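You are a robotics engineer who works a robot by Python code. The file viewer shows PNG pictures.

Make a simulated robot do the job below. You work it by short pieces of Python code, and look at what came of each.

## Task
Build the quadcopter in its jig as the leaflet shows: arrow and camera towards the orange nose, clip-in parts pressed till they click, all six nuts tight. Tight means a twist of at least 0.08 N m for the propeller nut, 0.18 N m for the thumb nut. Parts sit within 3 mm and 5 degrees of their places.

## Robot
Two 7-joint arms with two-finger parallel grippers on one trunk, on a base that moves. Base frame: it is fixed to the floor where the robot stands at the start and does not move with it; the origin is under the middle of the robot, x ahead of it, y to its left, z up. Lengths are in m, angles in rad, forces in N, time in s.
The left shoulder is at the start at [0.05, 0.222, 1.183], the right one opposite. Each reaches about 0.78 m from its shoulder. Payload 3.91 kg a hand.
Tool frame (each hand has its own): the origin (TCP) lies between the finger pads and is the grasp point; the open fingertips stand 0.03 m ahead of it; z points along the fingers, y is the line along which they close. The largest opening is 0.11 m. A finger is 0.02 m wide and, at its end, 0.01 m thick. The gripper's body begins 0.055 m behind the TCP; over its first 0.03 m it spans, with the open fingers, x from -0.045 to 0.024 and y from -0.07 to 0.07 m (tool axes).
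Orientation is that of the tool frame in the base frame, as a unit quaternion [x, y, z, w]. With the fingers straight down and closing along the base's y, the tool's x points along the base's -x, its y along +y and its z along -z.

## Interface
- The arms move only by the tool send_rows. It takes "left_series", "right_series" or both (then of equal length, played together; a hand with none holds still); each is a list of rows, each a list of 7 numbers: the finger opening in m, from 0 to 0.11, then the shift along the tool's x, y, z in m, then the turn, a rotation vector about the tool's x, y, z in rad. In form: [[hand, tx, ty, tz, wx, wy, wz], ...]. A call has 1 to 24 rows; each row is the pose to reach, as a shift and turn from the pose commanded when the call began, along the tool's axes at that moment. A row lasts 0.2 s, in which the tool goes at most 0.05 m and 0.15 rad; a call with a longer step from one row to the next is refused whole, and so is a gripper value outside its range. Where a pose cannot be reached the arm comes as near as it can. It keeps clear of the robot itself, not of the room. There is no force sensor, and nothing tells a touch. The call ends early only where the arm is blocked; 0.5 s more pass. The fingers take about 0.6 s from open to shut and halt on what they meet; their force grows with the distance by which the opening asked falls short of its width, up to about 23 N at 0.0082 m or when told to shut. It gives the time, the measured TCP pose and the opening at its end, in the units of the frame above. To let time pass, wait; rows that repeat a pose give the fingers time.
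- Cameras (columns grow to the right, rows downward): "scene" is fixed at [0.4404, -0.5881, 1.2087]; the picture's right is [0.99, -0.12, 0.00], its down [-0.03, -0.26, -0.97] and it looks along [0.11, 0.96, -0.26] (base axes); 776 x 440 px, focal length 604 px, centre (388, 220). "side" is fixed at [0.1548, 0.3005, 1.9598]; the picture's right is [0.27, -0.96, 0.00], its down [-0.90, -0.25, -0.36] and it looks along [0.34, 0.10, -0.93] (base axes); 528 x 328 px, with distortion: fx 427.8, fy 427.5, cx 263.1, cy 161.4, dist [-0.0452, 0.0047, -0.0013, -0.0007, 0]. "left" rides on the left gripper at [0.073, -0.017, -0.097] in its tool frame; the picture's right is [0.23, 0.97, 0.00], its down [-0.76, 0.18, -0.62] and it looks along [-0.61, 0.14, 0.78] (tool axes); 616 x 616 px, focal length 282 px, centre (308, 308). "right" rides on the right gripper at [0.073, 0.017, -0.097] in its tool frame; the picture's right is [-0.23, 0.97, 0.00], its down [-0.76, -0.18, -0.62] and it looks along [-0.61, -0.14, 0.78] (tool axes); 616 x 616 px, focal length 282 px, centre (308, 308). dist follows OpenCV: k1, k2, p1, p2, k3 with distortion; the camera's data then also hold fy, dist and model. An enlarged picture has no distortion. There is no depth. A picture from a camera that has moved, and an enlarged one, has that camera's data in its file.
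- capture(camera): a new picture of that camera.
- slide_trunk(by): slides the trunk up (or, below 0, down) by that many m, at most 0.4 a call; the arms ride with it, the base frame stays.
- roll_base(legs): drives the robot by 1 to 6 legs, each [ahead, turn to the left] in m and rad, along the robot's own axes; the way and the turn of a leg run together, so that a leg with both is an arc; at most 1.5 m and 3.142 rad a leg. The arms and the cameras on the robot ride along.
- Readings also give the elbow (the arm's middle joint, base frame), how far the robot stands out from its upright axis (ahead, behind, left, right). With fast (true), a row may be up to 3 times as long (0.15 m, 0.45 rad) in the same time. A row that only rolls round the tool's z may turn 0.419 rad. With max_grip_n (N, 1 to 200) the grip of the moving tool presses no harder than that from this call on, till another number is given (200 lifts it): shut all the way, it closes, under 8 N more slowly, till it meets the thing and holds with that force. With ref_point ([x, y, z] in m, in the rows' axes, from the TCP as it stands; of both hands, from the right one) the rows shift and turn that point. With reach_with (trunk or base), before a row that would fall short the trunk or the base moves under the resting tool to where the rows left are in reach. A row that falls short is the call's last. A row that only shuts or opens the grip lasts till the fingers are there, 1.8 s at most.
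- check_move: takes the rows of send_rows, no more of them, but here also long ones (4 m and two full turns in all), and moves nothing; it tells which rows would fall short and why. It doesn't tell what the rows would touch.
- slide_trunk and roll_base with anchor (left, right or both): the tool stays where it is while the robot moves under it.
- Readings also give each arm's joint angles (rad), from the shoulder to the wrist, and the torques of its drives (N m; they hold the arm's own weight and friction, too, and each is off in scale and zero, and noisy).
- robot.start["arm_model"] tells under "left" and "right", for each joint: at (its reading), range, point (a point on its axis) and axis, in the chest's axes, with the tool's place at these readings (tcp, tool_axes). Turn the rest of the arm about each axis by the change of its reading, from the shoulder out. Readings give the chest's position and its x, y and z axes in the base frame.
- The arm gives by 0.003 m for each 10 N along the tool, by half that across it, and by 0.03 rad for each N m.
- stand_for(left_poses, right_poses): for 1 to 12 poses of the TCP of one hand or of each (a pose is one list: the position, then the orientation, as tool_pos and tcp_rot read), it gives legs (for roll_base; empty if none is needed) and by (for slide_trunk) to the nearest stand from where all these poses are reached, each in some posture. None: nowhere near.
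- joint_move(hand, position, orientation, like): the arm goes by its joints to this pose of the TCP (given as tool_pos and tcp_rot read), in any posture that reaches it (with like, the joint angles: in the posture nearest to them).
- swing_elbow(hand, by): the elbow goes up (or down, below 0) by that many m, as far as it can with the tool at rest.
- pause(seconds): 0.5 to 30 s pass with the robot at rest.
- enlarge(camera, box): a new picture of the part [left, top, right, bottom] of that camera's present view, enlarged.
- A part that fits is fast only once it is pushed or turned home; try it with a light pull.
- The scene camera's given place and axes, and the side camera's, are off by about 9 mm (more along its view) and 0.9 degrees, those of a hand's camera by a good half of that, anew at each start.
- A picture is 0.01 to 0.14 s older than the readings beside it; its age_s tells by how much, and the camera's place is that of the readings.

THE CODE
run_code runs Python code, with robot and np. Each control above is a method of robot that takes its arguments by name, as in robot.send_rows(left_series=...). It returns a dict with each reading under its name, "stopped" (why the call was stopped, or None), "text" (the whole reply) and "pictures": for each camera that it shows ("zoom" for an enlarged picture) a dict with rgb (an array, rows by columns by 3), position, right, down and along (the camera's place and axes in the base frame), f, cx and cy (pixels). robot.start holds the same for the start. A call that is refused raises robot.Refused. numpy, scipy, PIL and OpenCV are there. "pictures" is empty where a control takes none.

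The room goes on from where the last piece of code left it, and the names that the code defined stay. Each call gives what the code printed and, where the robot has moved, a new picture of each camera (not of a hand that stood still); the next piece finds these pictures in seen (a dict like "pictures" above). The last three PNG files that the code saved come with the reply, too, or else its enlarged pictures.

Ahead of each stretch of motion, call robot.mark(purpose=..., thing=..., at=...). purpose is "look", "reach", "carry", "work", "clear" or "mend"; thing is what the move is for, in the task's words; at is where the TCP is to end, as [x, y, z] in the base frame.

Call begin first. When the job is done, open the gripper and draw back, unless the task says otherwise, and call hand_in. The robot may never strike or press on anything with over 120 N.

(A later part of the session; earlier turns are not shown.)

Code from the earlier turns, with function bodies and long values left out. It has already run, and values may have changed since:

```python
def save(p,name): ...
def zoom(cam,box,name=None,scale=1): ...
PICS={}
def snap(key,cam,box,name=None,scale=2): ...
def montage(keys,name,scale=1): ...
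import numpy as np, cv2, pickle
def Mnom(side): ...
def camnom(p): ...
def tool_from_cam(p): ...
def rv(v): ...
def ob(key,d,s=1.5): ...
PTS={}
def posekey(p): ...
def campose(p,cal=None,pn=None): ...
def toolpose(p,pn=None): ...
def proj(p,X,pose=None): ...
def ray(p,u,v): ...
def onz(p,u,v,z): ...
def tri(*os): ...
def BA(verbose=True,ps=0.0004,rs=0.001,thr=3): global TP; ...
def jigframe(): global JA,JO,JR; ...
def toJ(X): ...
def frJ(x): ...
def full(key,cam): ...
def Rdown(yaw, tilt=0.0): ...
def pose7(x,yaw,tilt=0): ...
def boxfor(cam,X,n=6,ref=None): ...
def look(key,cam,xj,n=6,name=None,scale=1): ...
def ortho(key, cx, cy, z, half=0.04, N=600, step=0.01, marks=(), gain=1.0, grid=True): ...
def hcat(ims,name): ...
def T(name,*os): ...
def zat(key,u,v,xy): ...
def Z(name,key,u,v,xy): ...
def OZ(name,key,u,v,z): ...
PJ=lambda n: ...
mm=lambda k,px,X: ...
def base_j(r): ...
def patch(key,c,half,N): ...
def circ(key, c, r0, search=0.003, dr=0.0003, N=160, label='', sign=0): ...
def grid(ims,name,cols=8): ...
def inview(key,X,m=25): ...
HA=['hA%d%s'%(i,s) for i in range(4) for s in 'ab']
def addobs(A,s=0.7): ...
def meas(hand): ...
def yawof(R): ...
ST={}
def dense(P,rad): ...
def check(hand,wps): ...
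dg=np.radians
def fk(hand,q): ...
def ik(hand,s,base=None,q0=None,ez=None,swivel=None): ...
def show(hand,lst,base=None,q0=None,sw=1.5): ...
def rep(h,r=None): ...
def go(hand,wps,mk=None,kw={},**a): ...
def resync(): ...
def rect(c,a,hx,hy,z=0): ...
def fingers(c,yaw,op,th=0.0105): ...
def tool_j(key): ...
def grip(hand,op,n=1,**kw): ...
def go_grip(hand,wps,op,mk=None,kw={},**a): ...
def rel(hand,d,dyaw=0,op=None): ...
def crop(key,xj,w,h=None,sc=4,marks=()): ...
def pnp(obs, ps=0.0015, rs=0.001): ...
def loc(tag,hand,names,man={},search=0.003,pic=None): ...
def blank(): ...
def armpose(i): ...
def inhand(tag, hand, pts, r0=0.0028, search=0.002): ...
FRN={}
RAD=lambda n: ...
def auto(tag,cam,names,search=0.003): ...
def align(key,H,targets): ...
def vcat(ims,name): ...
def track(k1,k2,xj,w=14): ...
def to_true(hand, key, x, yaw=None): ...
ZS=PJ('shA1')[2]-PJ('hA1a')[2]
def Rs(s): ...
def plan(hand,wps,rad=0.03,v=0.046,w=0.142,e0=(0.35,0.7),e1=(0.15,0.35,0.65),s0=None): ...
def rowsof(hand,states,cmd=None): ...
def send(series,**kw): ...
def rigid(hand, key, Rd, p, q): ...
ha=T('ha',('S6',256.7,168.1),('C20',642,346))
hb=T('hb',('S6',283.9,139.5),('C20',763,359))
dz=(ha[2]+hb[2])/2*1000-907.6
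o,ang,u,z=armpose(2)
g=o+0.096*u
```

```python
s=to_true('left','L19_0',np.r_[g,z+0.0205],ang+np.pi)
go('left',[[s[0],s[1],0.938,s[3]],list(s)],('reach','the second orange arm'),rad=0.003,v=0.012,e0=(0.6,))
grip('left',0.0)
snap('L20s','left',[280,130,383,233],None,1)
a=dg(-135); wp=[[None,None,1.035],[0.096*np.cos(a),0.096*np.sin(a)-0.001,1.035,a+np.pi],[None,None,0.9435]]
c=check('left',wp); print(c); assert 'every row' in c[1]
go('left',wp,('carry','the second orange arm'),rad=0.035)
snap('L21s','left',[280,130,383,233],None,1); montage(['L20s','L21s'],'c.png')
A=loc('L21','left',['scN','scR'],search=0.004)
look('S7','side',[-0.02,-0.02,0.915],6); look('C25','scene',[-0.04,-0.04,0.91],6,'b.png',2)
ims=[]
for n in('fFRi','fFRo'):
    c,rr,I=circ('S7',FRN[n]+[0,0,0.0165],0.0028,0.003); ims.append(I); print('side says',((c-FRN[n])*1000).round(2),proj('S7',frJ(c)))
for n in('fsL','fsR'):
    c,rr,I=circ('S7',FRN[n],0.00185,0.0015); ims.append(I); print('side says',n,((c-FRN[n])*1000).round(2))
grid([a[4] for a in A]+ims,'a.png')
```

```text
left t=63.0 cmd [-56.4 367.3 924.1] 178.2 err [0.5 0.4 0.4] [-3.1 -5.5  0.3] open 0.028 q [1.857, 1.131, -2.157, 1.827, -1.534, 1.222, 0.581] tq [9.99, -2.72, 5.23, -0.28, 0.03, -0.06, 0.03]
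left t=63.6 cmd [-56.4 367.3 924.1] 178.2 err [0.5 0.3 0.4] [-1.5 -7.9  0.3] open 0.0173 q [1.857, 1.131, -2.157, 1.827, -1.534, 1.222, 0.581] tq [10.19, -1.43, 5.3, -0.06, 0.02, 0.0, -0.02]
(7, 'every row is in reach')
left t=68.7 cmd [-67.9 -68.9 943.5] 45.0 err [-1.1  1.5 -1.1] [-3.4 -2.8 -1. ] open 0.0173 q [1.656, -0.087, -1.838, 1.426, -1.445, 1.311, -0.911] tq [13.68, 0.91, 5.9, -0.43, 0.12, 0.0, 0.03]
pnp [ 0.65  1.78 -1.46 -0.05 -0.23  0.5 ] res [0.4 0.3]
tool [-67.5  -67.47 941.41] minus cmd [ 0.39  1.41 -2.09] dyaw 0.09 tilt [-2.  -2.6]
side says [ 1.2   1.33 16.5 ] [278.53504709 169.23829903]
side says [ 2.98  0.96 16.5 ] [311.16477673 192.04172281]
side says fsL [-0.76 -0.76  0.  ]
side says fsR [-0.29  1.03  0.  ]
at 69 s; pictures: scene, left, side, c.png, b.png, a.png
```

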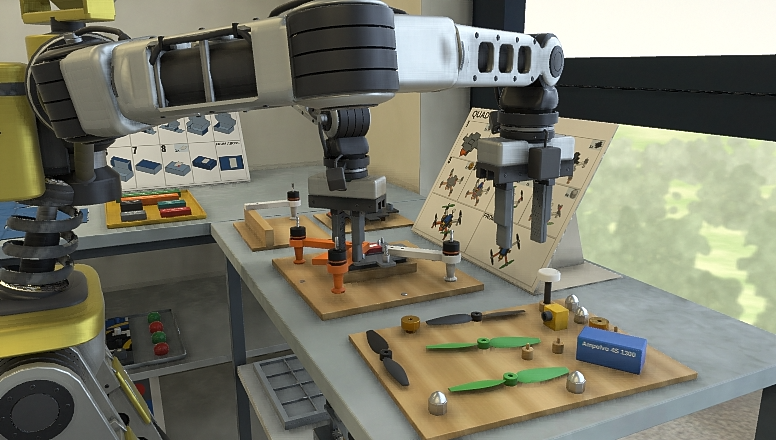

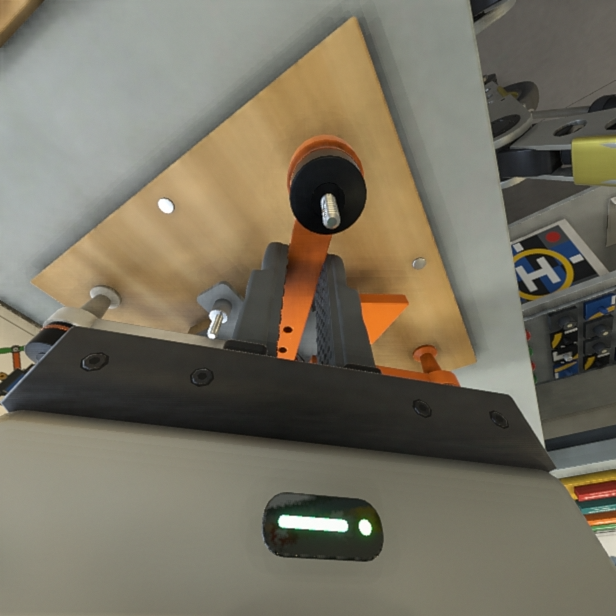

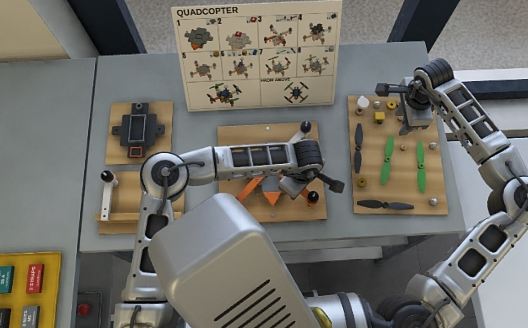

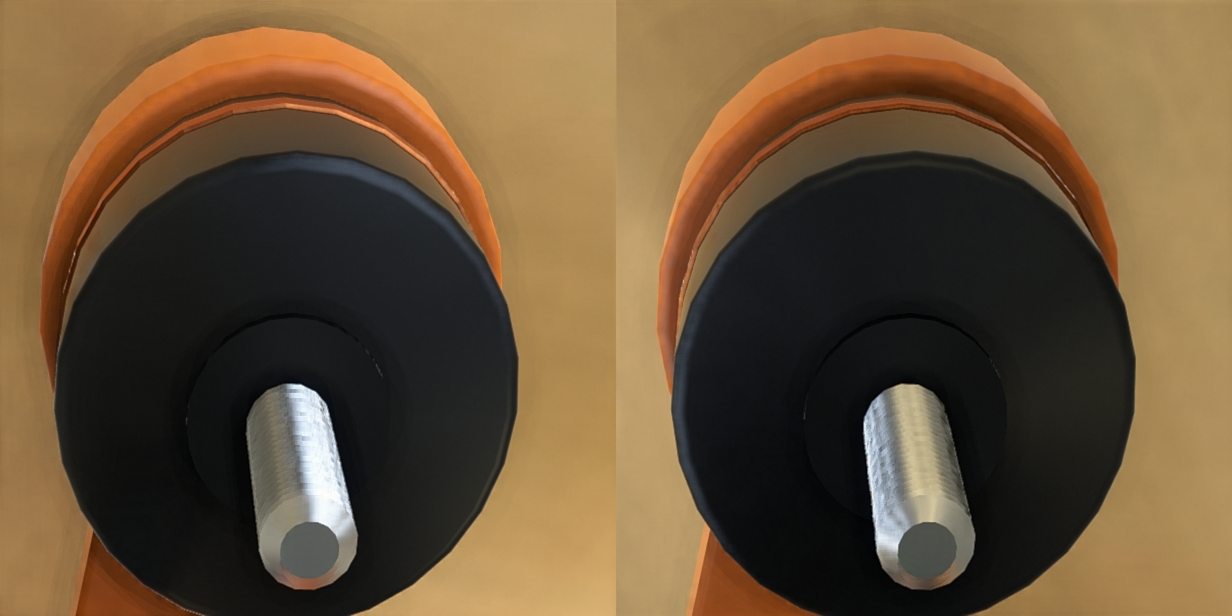

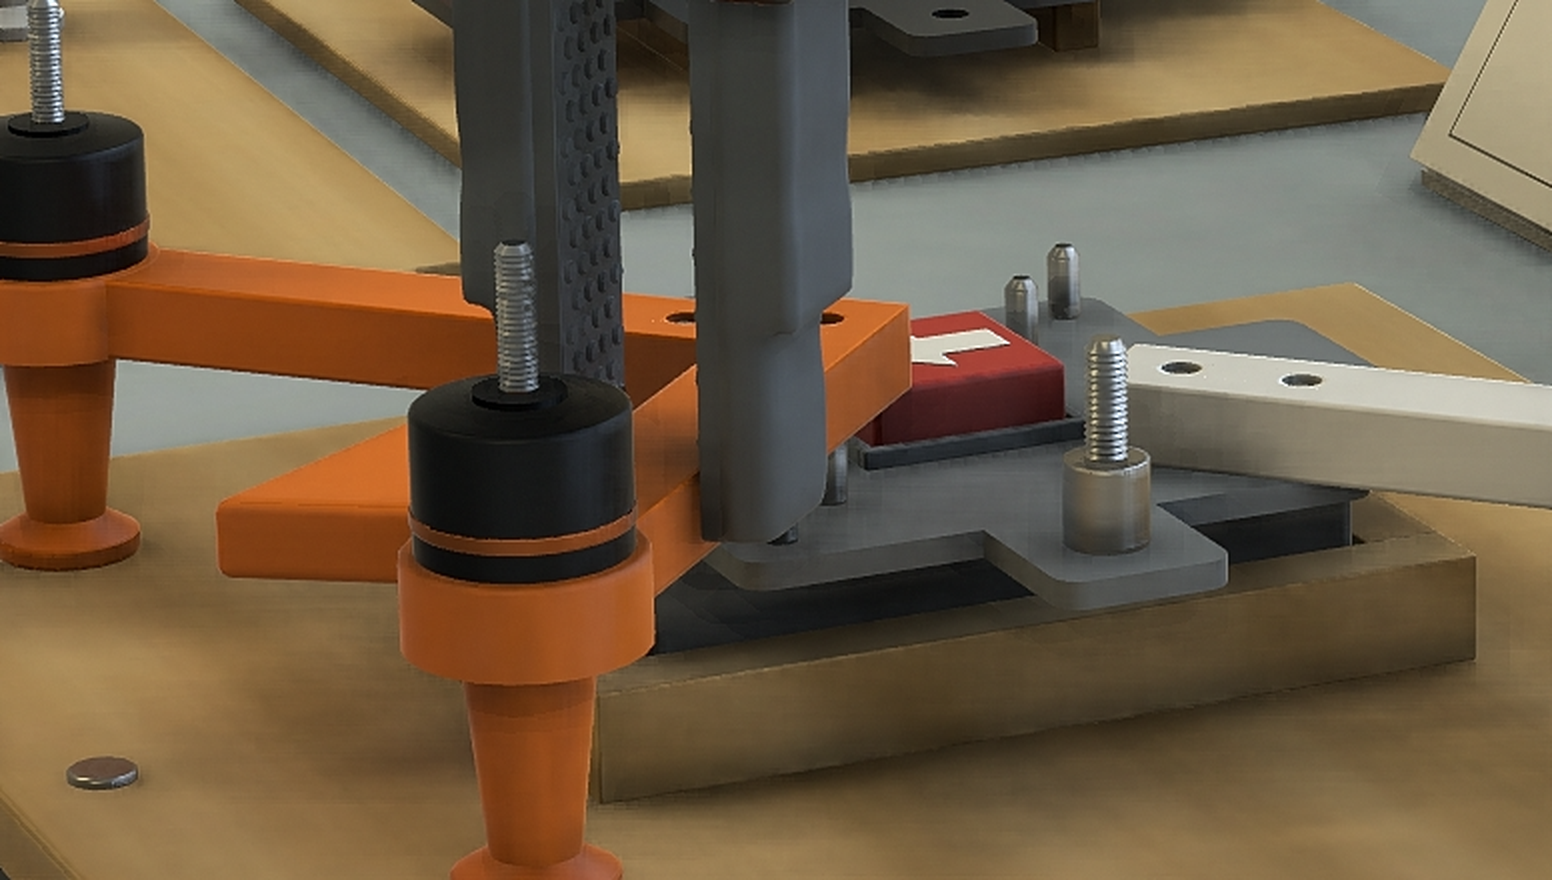

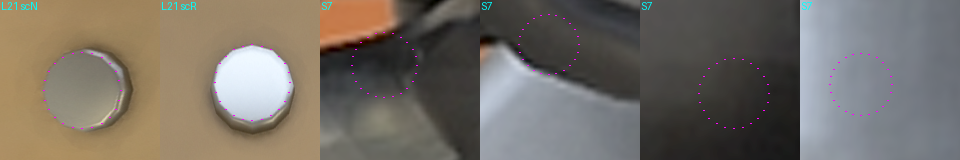

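```python
sh=T('shaft',('L21s',311,548),('C25',512,243))
R,t=toolpose(PICS['L21s']); u2=np.array([np.cos(a),np.sin(a),0])
H=[R.T@(frJ(sh-u2*dd-[0,0,ZS])-t) for dd in(0.102,0.084)]
H2,ims=inhand('L21','left',H)
ha=T('ha',('L21_h0',*proj('L21_h0',t+R@H2[0])),('C25',824,318))
B=auto('L21b','left',['fsR'],0.002); ims.append(B[0][4])
st=T('studR',(B[0][0],*B[0][2]),('C25',1107,339))
print([ (proj('C25',PTS[n])-uv).round(1) for n,uv in dict(fRLi=(1020,277),fRLo=(1062,245),fsR=(1107,339)).items()])
grid(ims,'a.png')
d,dy=align('L21s',H2+[R.T@(frJ(sh)-t)],[FRN['fFRi'],FRN['fFRo'],np.r_[0.14*u2[:2],0.947]])
```

```text
shaft [-99.1 -99.6 960.8] [0.09, 0.09]
in hand [-57.82   0.4   20.27] jig [-26.9  -26.28 921.16] r 2.85
in hand [-39.64   0.25  20.27] jig [-39.63 -39.26 921.16] r 2.85
ha [-27.3 -27.  922. ] [0.13, 0.13]
studR [ -0.1 -60.7 924.5] [0.13, 0.13]
[array([-0.1, -0.5]), array([-0.1, -0.5]), array([-2.6, -2.8])]
points [[-26.9, -26.28, 921.16], [-39.63, -39.26, 921.16], [-99.13, -99.63, 960.83]] shift [ -0.03   0.   -14.23] dyaw -0.44
at 69 s; pictures: a.png
```

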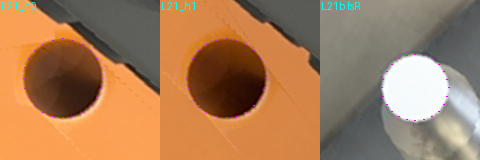

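```python
go('left',[rel('left',[-0.15,-0.3,-1],-0.44),rel('left',[-0.15,-0.3,-16.5],-0.44)],('work','the second orange arm'),rad=0.0005,v=0.004,e0=(0.5,),e1=(0.5,))
look('C26','scene',[-0.04,-0.04,0.91],6,'a.png',1)
snap('L22','left',[240,280,343,383],'b.png',1)
```

```text
left t=70.0 cmd [-68.  -69.2 927. ] 44.6 err [-0.6  0.6  1.3] [-3.5 -2.8 -3.2] open 0.0173 q [1.634, -0.093, -1.857, 1.419, -1.466, 1.29, -0.916] tq [12.32, 0.03, 5.45, -0.57, 0.15, -0.01, -0.05]
at 70 s; pictures: scene, left, side, a.png, b.png
```

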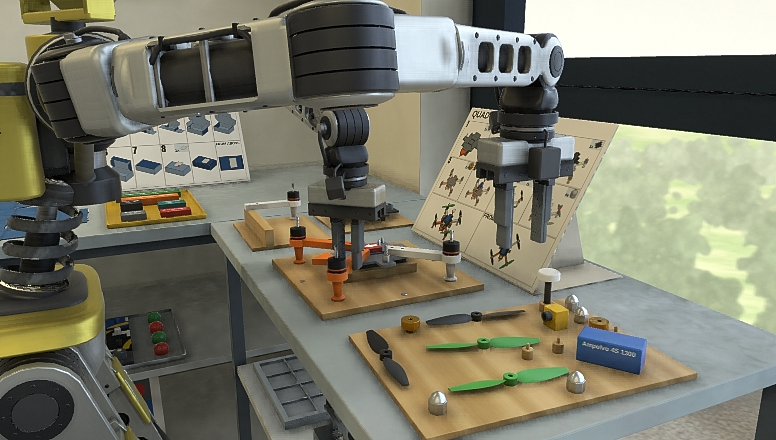

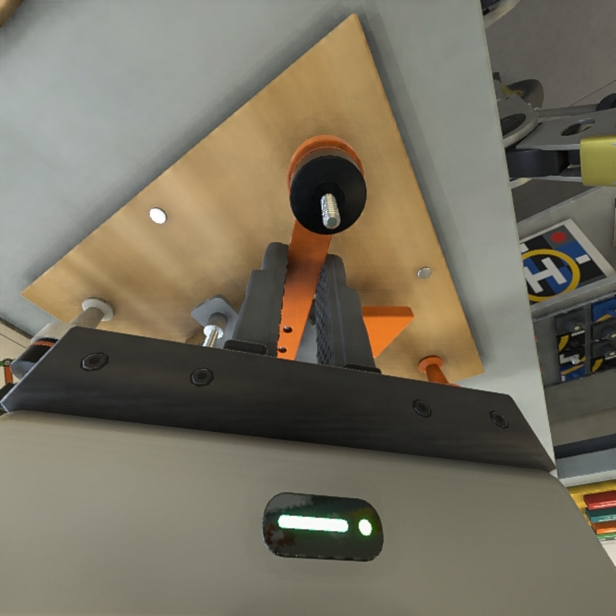

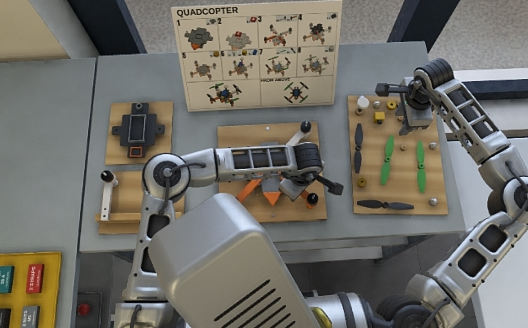

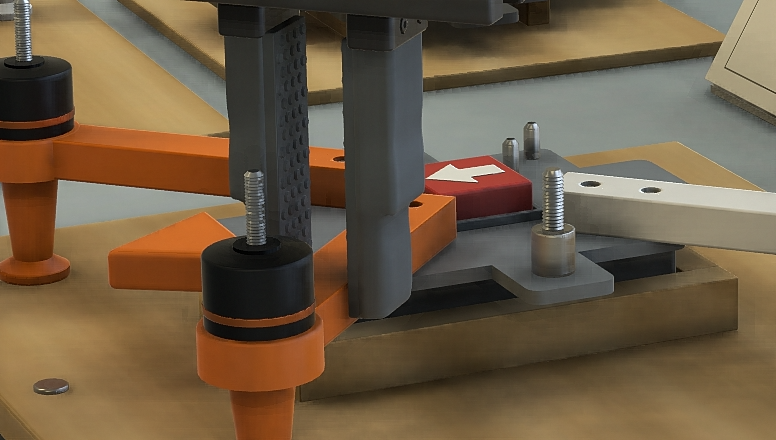

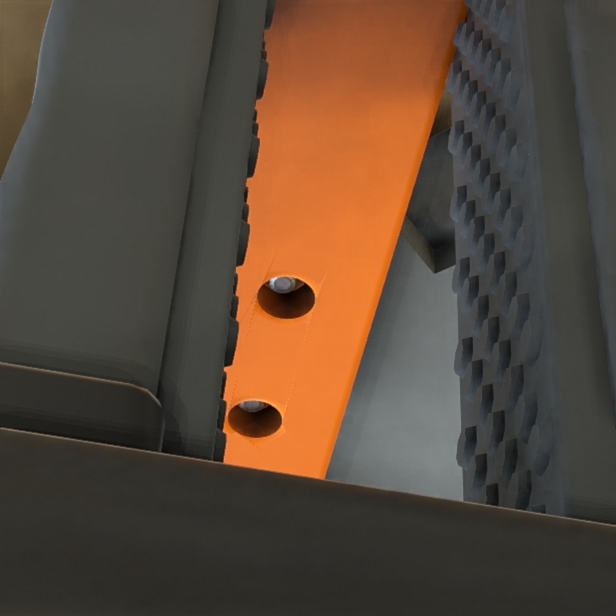

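```python
robot.mark(purpose='clear',thing='the second orange arm',at=[round(float(v),4) for v in frJ(ST['left'][:3])])
grip('left',0.028)
o,ang,u,z=armpose(3); g=o+0.096*u
go('left',[[None,None,1.02],[g[0],g[1]-0.0013,1.02,ang+np.pi,None,0,0],[None,None,0.945]],('reach','the second white arm'),rad=0.035)
A=loc('L23','left',HA[6:],pic='a.png')
look('C27','scene',[0,0,0.91],4,'b.png',2)
```

```text
left t=70.6 cmd [-68.  -69.2 927. ] 44.6 err [-0.8  0.3  1.1] [-3.9 -0.9 -3.2] open 0.028 q [1.632, -0.093, -1.855, 1.417, -1.464, 1.29, -0.918] tq [13.17, 0.84, 5.32, -0.51, 0.05, 0.01, 0.0]
left t=75.6 cmd [-54.6 421.6 945. ] 178.3 err [3.  0.1 0.2] [-2.   0.4 -1.9] open 0.028 q [1.887, 1.22, -2.122, 1.723, -1.499, 1.306, 0.393] tq [9.8, -1.97, 5.65, -0.08, -0.01, -0.02, -0.01]
pnp [-0.5  -0.4  -0.5   0.01 -0.06 -0.01] res [0.6 0.6]
tool [-52.26 422.4  946.22] minus cmd [2.29 0.82 1.22] dyaw -0.01 tilt [0.9 0.4]
at 76 s; pictures: scene, left, side, a.png, b.png
```

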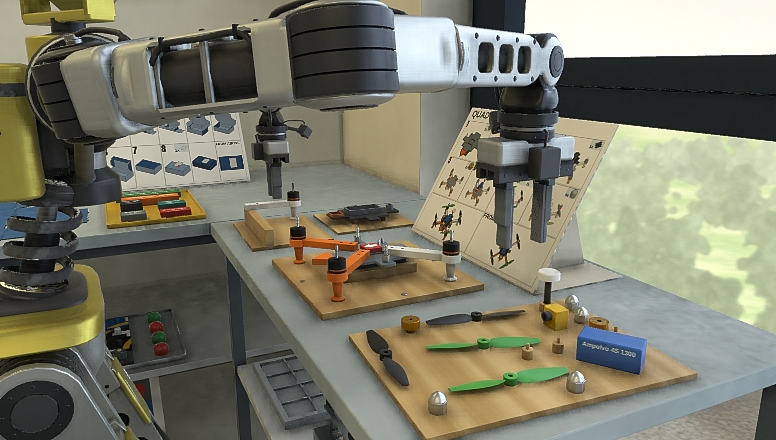

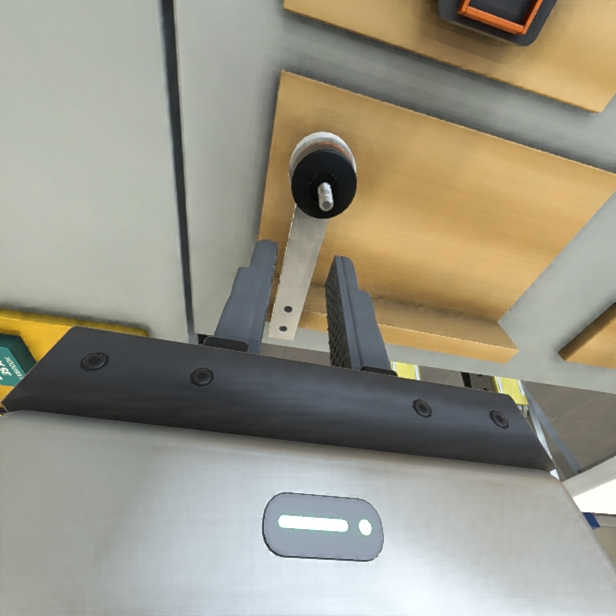

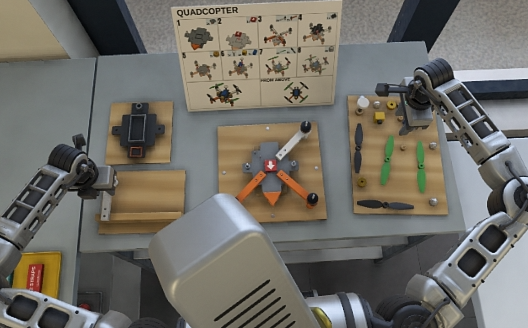

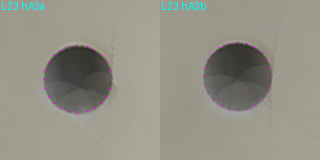

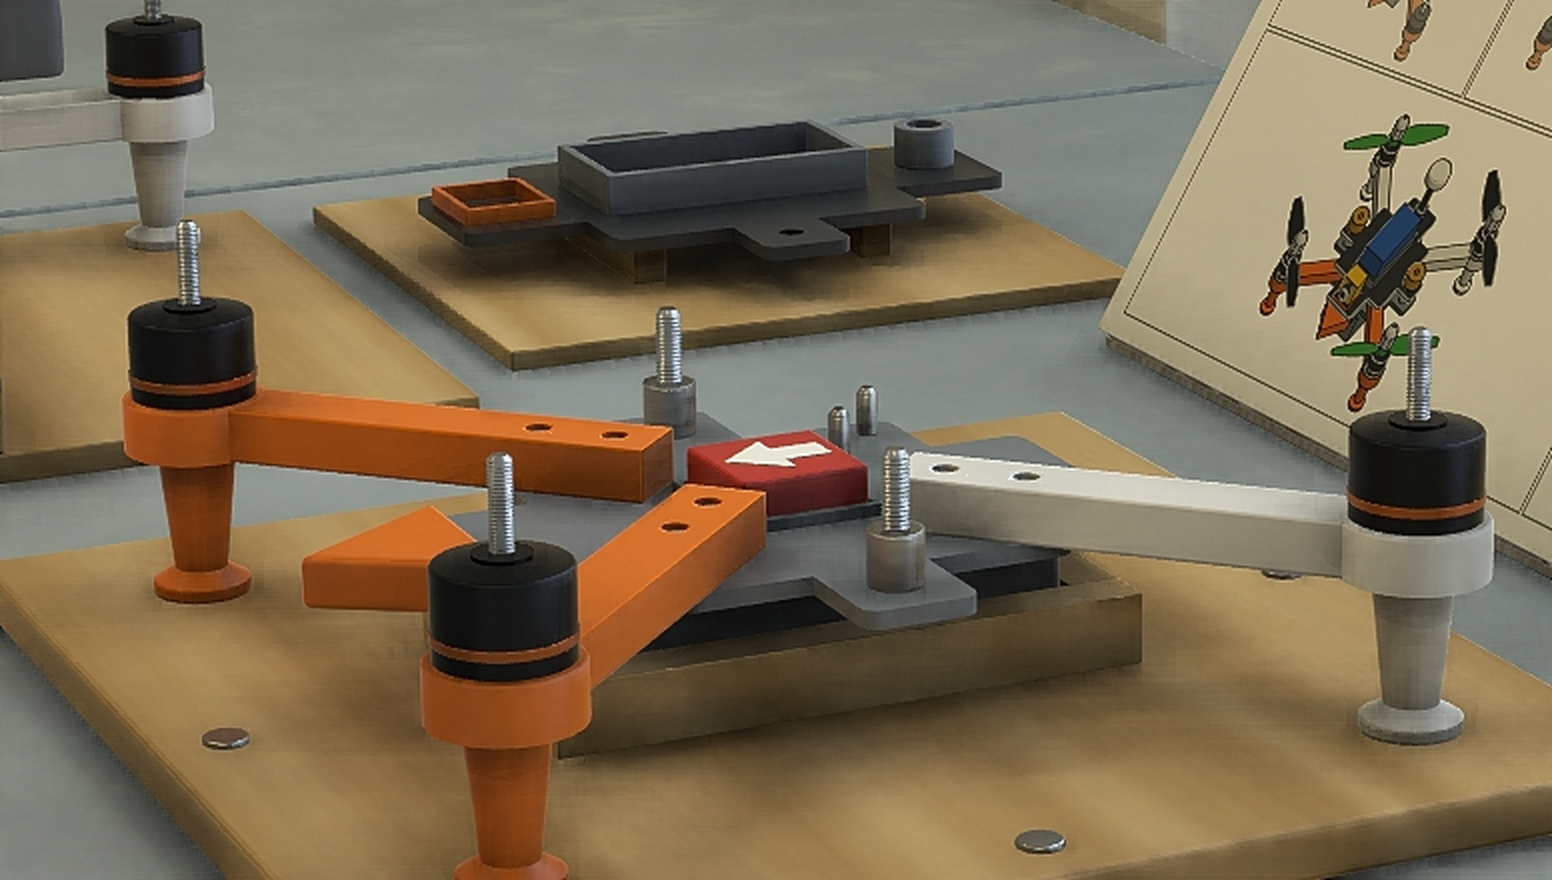

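```python
look('S8','side',[0,0,0.915],6); ims=[]
for n,r0 in(('fsL',.00185),('fsR',.00185),('fRLi',.0012),('fRLo',.0012)):
    c,rr,I=circ('S8',FRN[n],r0,0.0012); ims.append(I); print('side says',n,((c-FRN[n])*1000).round(2))
s=to_true('left','L23_0',np.r_[g,z+0.0205],ang+np.pi)
go('left',[[s[0],s[1],0.938,s[3]],list(s)],('reach','the second white arm'),rad=0.003,v=0.012,e0=(0.6,))
grip('left',0.0)
snap('L24s','left',[280,130,383,233],None,1)
a=dg(45); wp=[[None,None,1.02],[0.096*np.cos(a),0.096*np.sin(a)-0.001,1.02,a+np.pi],[None,None,0.944]]
c=check('left',wp); print(c); assert 'every row' in c[1]
go('left',wp,('carry','the second white arm'),rad=0.035)
snap('L25s','left',[280,130,383,233],None,1); montage(['L24s','L25s'],'c.png')
A=loc('L25','left',['scF','scL'],search=0.004)
look('C28','scene',[0.05,0.05,0.92],6,'b.png',2)
grid([a[4] for a in A]+ims,'a.png')
```

```text
side says fsL [-0.42 -0.64  0.  ]
side says fsR [-0.55 -0.73  0.  ]
side says fRLi [-0.33 -0.82  0.  ]
side says fRLo [-0.11 -0.76  0.  ]
left t=76.9 cmd [-56.8 422.1 923.1] 178.3 err [-1.5 -1.6  2. ] [-2.   0.4 -2.1] open 0.028 q [1.841, 1.225, -2.135, 1.731, -1.527, 1.251, 0.403] tq [9.44, -2.02, 5.34, 0.12, 0.03, -0.06, -0.03]
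left t=77.5 cmd [-56.8 422.1 923.1] 178.3 err [-1.7 -1.7  1.9] [ 0.   0.  -0.1] open 0.0172 q [1.841, 1.225, -2.135, 1.731, -1.527, 1.251, 0.403] tq [9.69, -1.79, 5.29, -0.25, 0.0, -0.01, 0.01]
(6, 'every row is in reach')
left t=80.9 cmd [ 67.9  66.9 944. ] 225.0 err [-0.  -2.2  1.8] [-1.5 -2.4  1.8] open 0.0172 q [1.7, 0.119, -1.983, 1.115, -1.271, 1.276, 1.674] tq [15.79, 0.58, 4.55, -1.25, -0.01, -0.02, 0.0]
pnp [-0.69 -1.17 -1.47  0.06  0.22  0.46] res [0.4 0.3]
tool [ 67.34  65.66 945.75] minus cmd [-0.54 -1.23  1.75] dyaw 0.21 tilt [-2.2 -3. ]
at 81 s; pictures: scene, left, side, c.png, b.png, a.png
```

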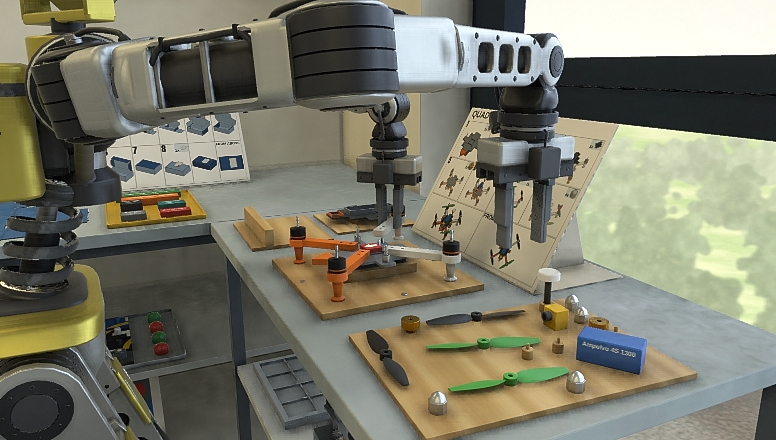

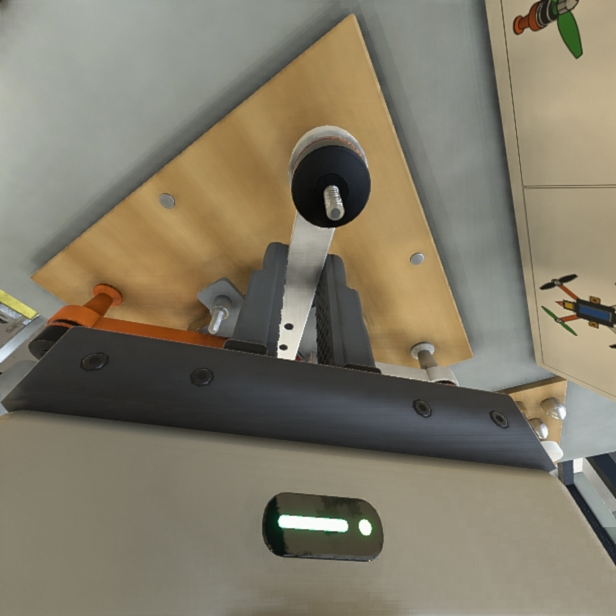

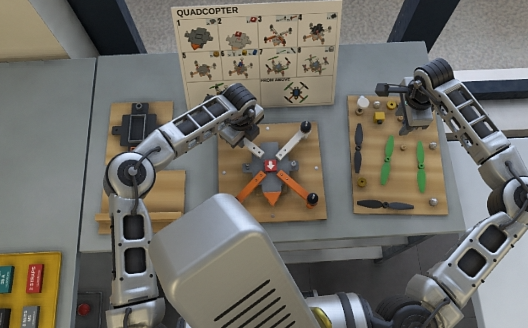

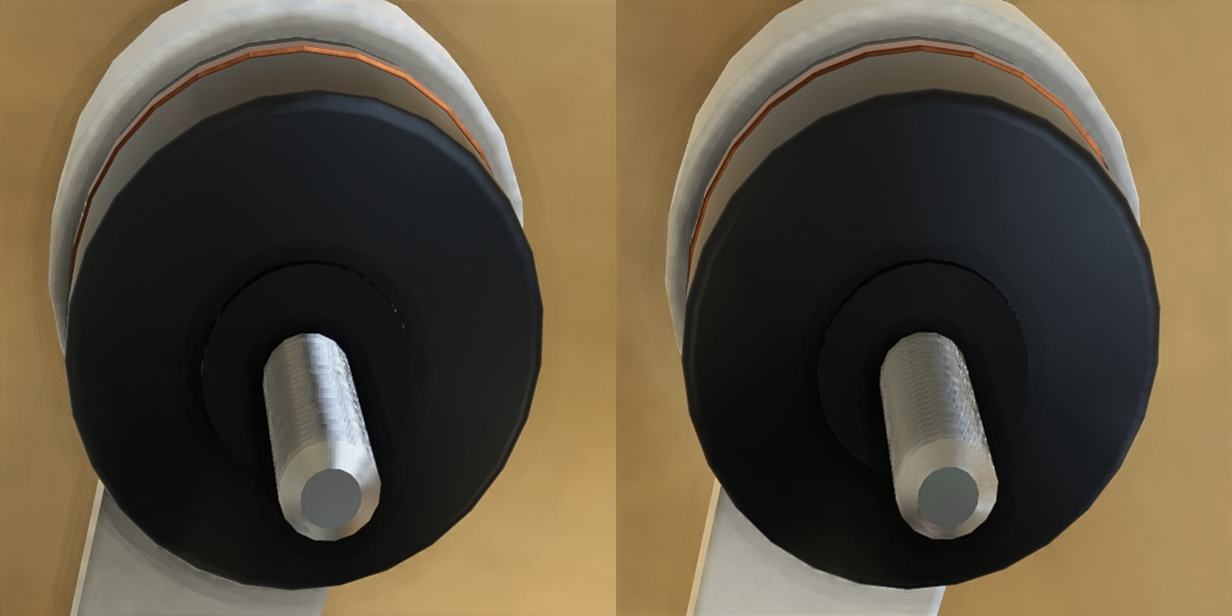

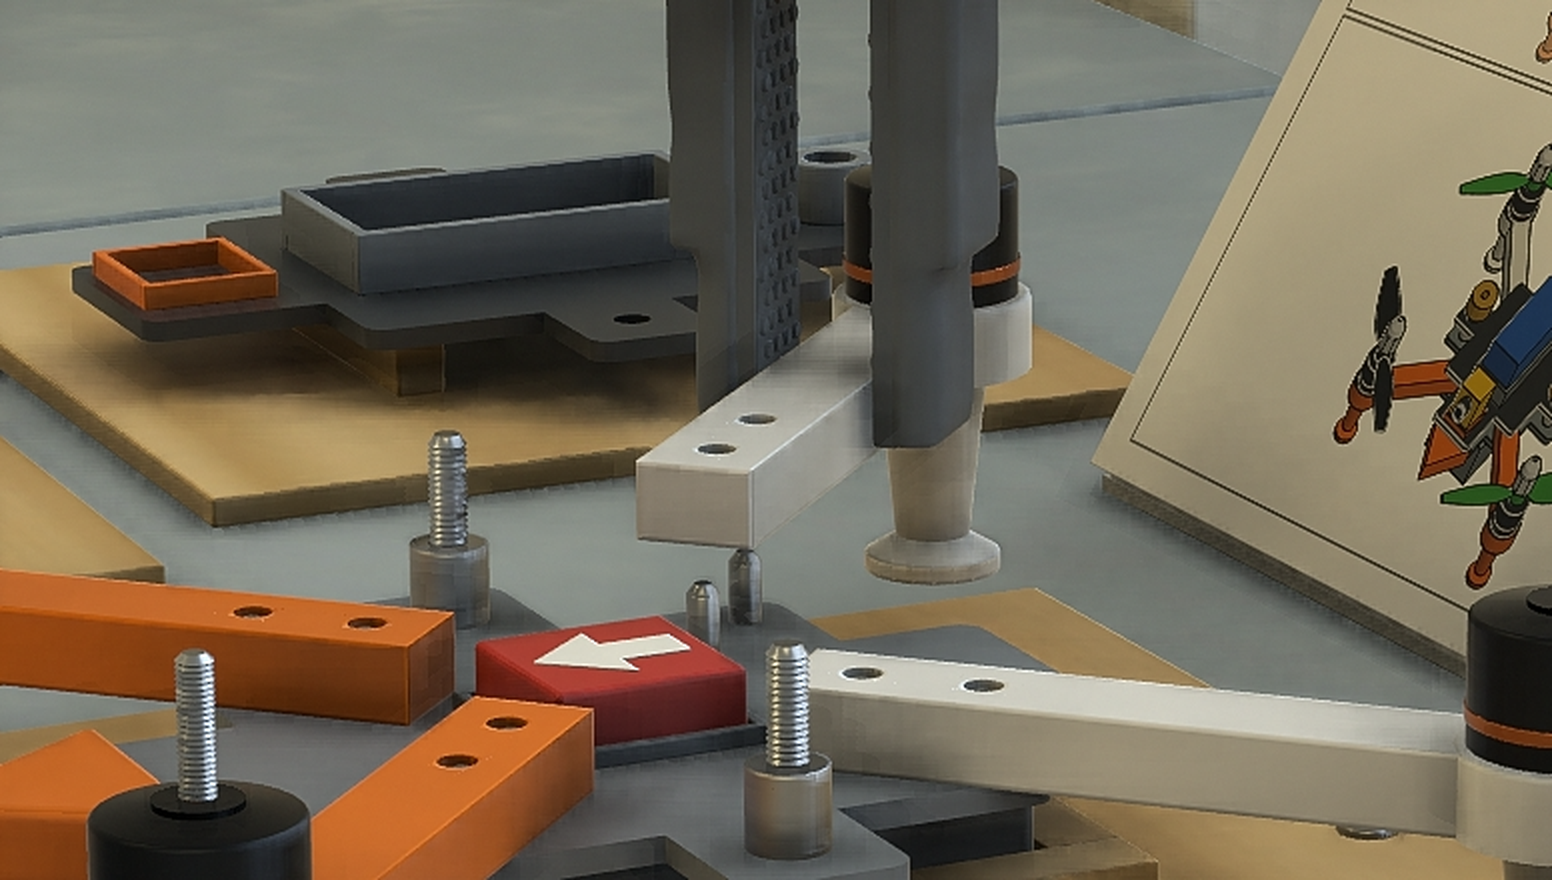

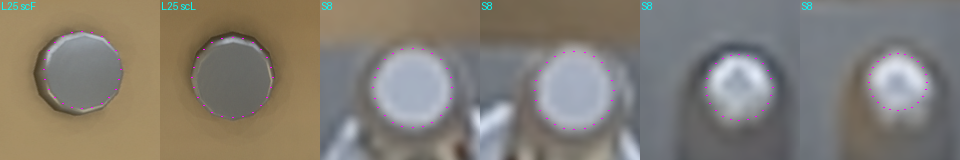

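```python
look('S9','side',[0.02,0.02,0.915],6); ims=[]; hs=[]
for n,uv in(('fRLi',(716,449)),('fRLo',(757,418.5))):
    g0=toJ(onz('C28',*uv,0.926)); c,rr,I=circ('S9',np.r_[FRN[n][:2]+[0.001,0],0.926],0.0028,0.003); ims.append(I)
    hs.append(T(n,('S9',*proj('S9',frJ(c))),('C28',*uv)))
grid(ims,'a.png')
FO=np.array([-0.0002,-0.0007,0]); R,t=toolpose(PICS['L25s'])
d,dy=align('L25s',[R.T@(frJ(h)-t) for h in hs],[FRN['fRLi']+FO+[0,0,.001],FRN['fRLo']+FO+[0,0,.001]])
print([ (proj('C28',PTS[n]+JR@FO)-uv).round(1) for n,uv in dict(fRLi=(702,583),fsL=(446,434),fsR=(788,645)).items()])
sh=toJ(onz('L25s',332,497,hs[0][2]+ZS)); print(sh, np.degrees(np.arctan2(*(sh-hs[0])[1::-1])))
```

```text
fRLi [ 29.4  27.1 926.7] [0.11, 0.11]
fRLo [ 42.   39.9 926.7] [0.17, 0.17]
points [[29.39, 27.11, 926.67], [41.96, 39.94, 926.69]] shift [ -2.32  -1.32 -18.95] dyaw -0.59
[array([0.3, 0. ]), array([ 0.1, -0.1]), array([-1.1, -2.1])]
[0.10093212 0.10016004 0.96633432] 45.596789909900416
at 81 s; pictures: a.png
```

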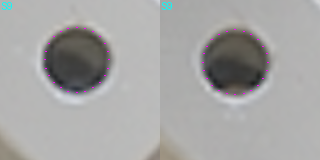

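```python
go('left',[rel('left',[-2.1,-1.2,-3],-0.59),rel('left',[-2.1,-1.2,-21],-0.59)],('work','the second white arm'),rad=0.001,v=0.004,e0=(0.6,),e1=(0.5,))
look('C29','scene',[0.05,0.05,0.92],6,'a.png',1)
snap('L26','left',[240,280,343,383],'b.png',1)
```

```text
left t=82.7 cmd [ 65.8  65.7 923. ] 224.4 err [ 0.2 -1.6  4.2] [-3.  -4.8  2.1] open 0.0172 q [1.672, 0.108, -2.014, 1.11, -1.278, 1.232, 1.67] tq [12.77, 1.14, 2.88, -1.66, -0.08, -0.13, -0.1]
at 83 s; pictures: scene, left, side, a.png, b.png
```

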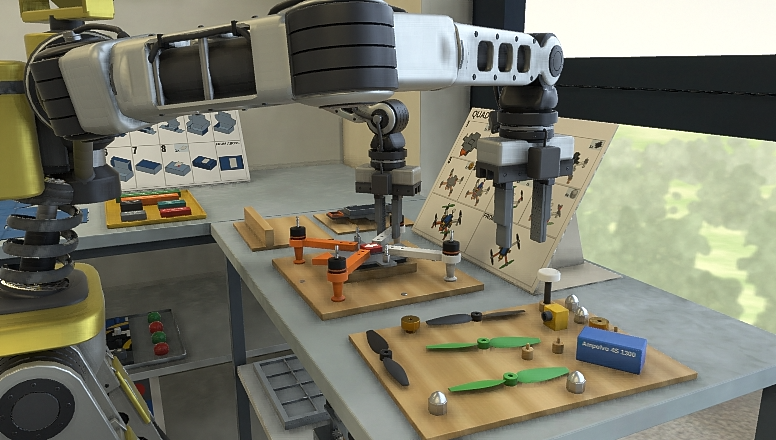

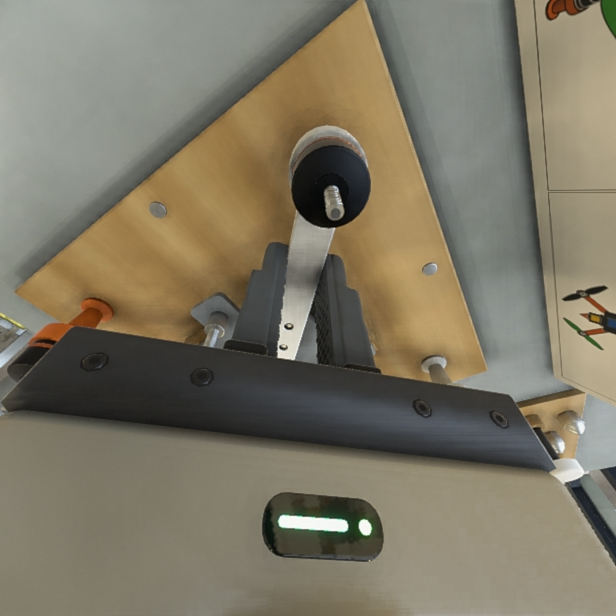

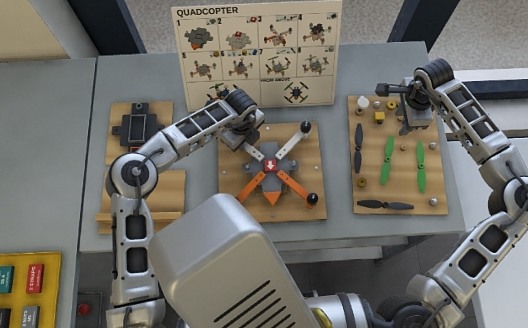

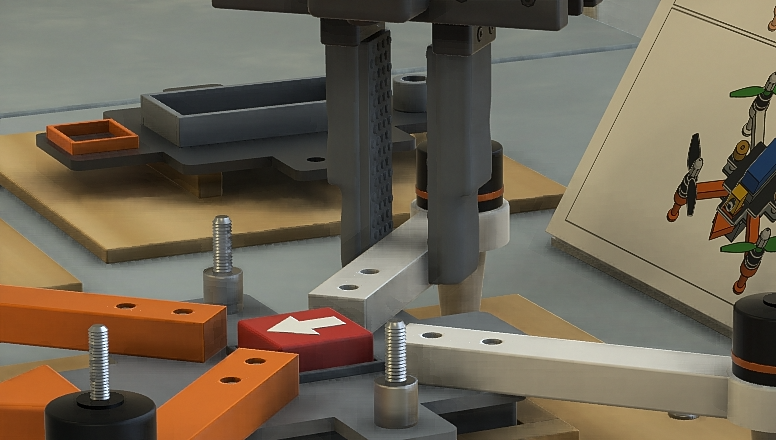

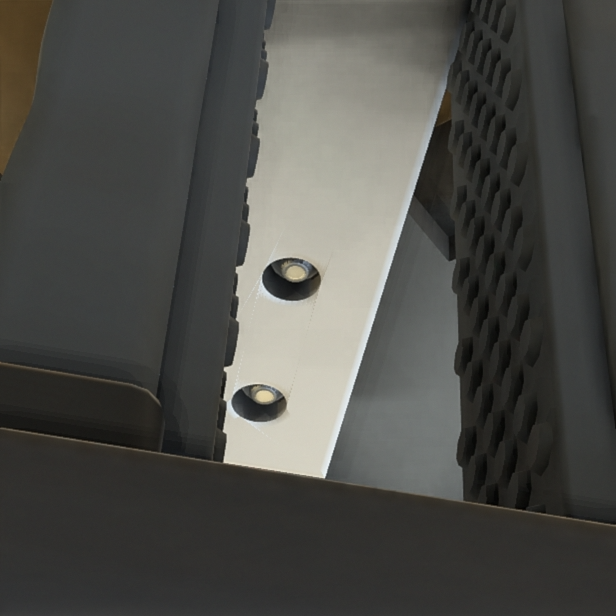

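```python
robot.mark(purpose='clear',thing='the second white arm',at=[round(float(v),4) for v in frJ(ST['left'][:3])])
grip('left',0.03)
TPC=(PJ('tpL')+PJ('tpR'))/2; dd=PJ('tpL')-PJ('tpR'); TPA=np.arctan2(dd[1],dd[0])-np.pi/2; print(TPC,np.degrees(TPA),np.linalg.norm(dd),PJ('tsock'))
for dx in(0,-0.005,-0.012):
    print(dx,check('left',[[None,None,1.0],[TPC[0]+dx,TPC[1],1.0,TPA+np.pi,0.056],[None,None,TPC[2]+0.032]]))
blank()
```

```text
left t=83.3 cmd [ 65.8  65.7 923. ] 224.4 err [-1.4  0.1 -0.6] [-3.  -4.8  2.1] open 0.0304 q [1.663, 0.108, -2.018, 1.108, -1.283, 1.225, 1.67] tq [16.25, 1.04, 4.62, -1.37, 0.03, -0.08, 0.01]
[0.13792965 0.35999977 0.87202761] -1.2639740574307026 0.11997704033081742 [0.20590226 0.35829736 0.8840829 ]
0 (5, 'every row is in reach')
-0.005 (5, 'every row is in reach')
-0.012 (5, 'every row is in reach')
at 83 s; pictures: scene, left, side, a.png
```

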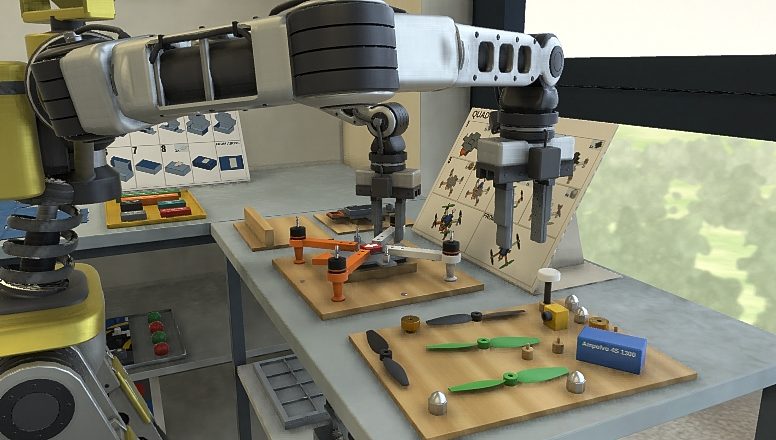

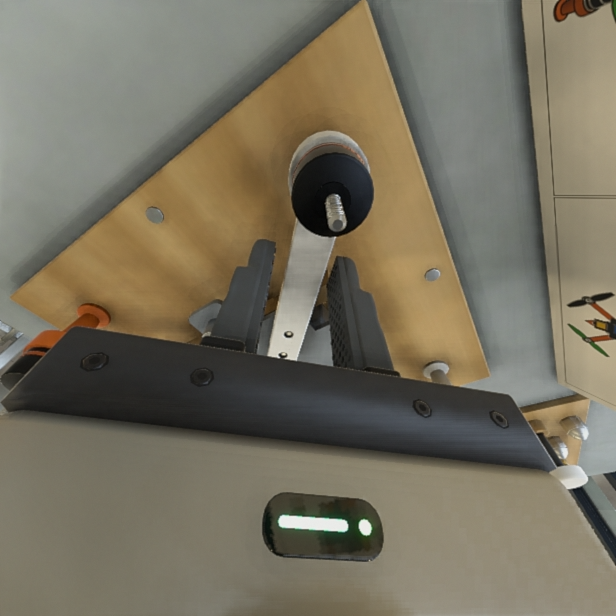

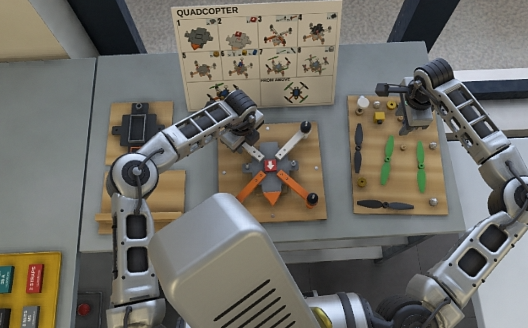

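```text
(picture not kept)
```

```python
go('left',[[None,None,1.005],[TPC[0]-0.002,TPC[1],1.0,TPA+np.pi,0.056],[None,None,0.925]],('reach','the top plate'),rad=0.035)
A=loc('L27','left',['tpL','tpR','tsock'],pic='a.png')
look('C30','scene',[0.137,0.36,0.885],6,'b.png',1)
```

```text
left t=86.4 cmd [135.9 360.  925. ] 178.7 err [ 1.3 -0.6 -0.1] [-0.7 -3.9  4.5] open 0.0561 q [1.539, 0.447, -1.892, 0.581, -1.304, 1.365, 0.056] tq [16.75, 0.89, 2.84, -1.06, 0.05, -0.11, 0.03]
pnp [-1.29 -0.7  -0.86  0.47  0.1   0.03] res [0.4 0.7 0.4]
tool [135.86 361.4  926.16] minus cmd [-0.07  1.4   1.16] dyaw 0.29 tilt [ 1.3 -1. ]
at 86 s; pictures: scene, left, side, a.png, b.png
```

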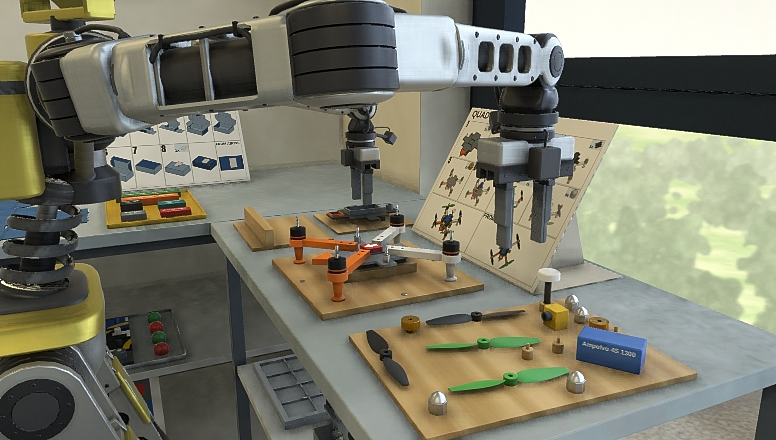

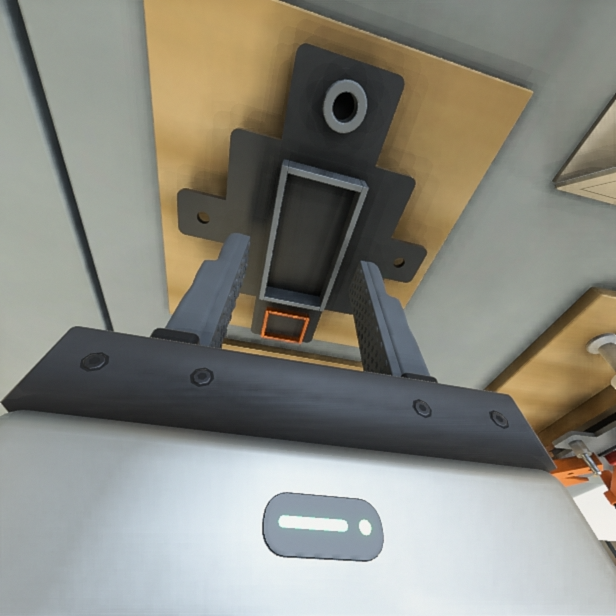

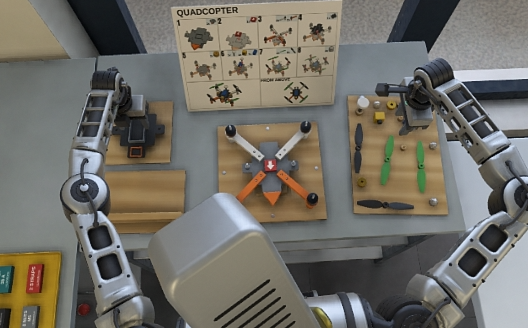

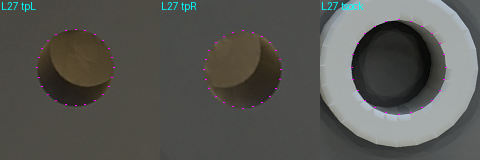

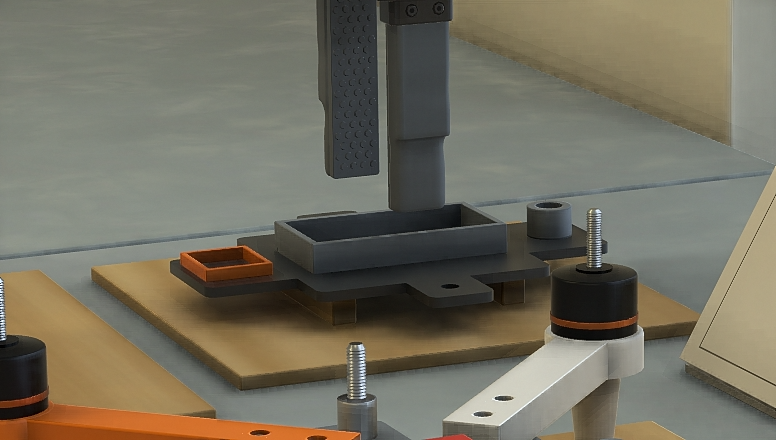

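```python
snap('L27w','left',[200,130,420,350],None,1); look('L27c','left',[0.07,0.3615,0.877],6)
look('S10','side',[0,0,0.915],6); ims=[]
for n,r0 in(('fsL',.00185),('fsR',.00185)):
    c,rr,I=circ('S10',FRN[n],r0,0.0012); ims.append(I); print('side says',n,((c-FRN[n])*1000).round(2))
ux=np.array([np.cos(TPA),np.sin(TPA),0])
print('socket',((PJ('tsock')-TPC)@rv([0,0,TPA])*1000).round(2))
hcat([ortho('L27w',TPC[0],TPC[1],TPC[2]+0.012,0.045,800,0.01,[rect(TPC,TPA,.037,.0185),rect(TPC,TPA,.040,.0215)],gain=1.6),ortho('L27c',0.070,0.3615,TPC[2]+0.005,0.02,500,0.005,[rect(TPC-0.068*ux,TPA,.0115,.0135),rect(TPC-0.068*ux,TPA,.0135,.016)])],'b.png')
s=to_true('left','L27_0',np.r_[TPC[:2]-[0.001,0],TPC[2]+0.0325],TPA+np.pi)
go('left',[[s[0],s[1],0.916,s[3]],list(s)],('reach','the top plate'),rad=0.003,v=0.012,e0=(0.6,))
grip('left',0.0)
A=loc('L28','left',['tpL','tpR','tsock']); grid([a[4] for a in A]+ims,'a.png')
R,t=toolpose(PICS['L28_0']); HT=[R.T@(PTS[n]-t) for n in('tpL','tpR','tsock')]; print(np.array(HT)*1000)
```

```text
side says fsL [-0.66 -0.14  0.  ]
side says fsR [ 0.25 -0.19  0.  ]
socket [67.99 -0.2  12.06]
left t=87.8 cmd [137.  358.6 903.4] 178.4 err [-0.4  1.9  0.7] [-2.   0.4 -0.4] open 0.0561 q [1.496, 0.428, -1.888, 0.548, -1.306, 1.332, 0.033] tq [16.79, -0.09, 2.88, -1.39, 0.17, 0.05, -0.08]
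left t=88.8 cmd [137.  358.6 903.4] 178.4 err [-0.3  1.5  0.8] [-2.   0.4 -0.4] open 0.0422 q [1.496, 0.428, -1.888, 0.548, -1.304, 1.332, 0.033] tq [16.83, 0.66, 2.56, -1.39, 0.11, -0.01, -0.04]
pnp [-0.41 -0.07 -2.06  0.62  0.05 -0.32] res [0.5 0.8 0.5]
tool [135.27 359.87 904.58] minus cmd [-1.73  1.27  1.21] dyaw 0.05 tilt [ 1.1 -0.9]
[[  2.38015982 -60.14848622  32.59567048]
 [  2.88422587  59.82746251  32.50706622]
 [ 70.63617003  -0.2566853   20.55329935]]
at 89 s; pictures: scene, left, side, b.png, a.png
```

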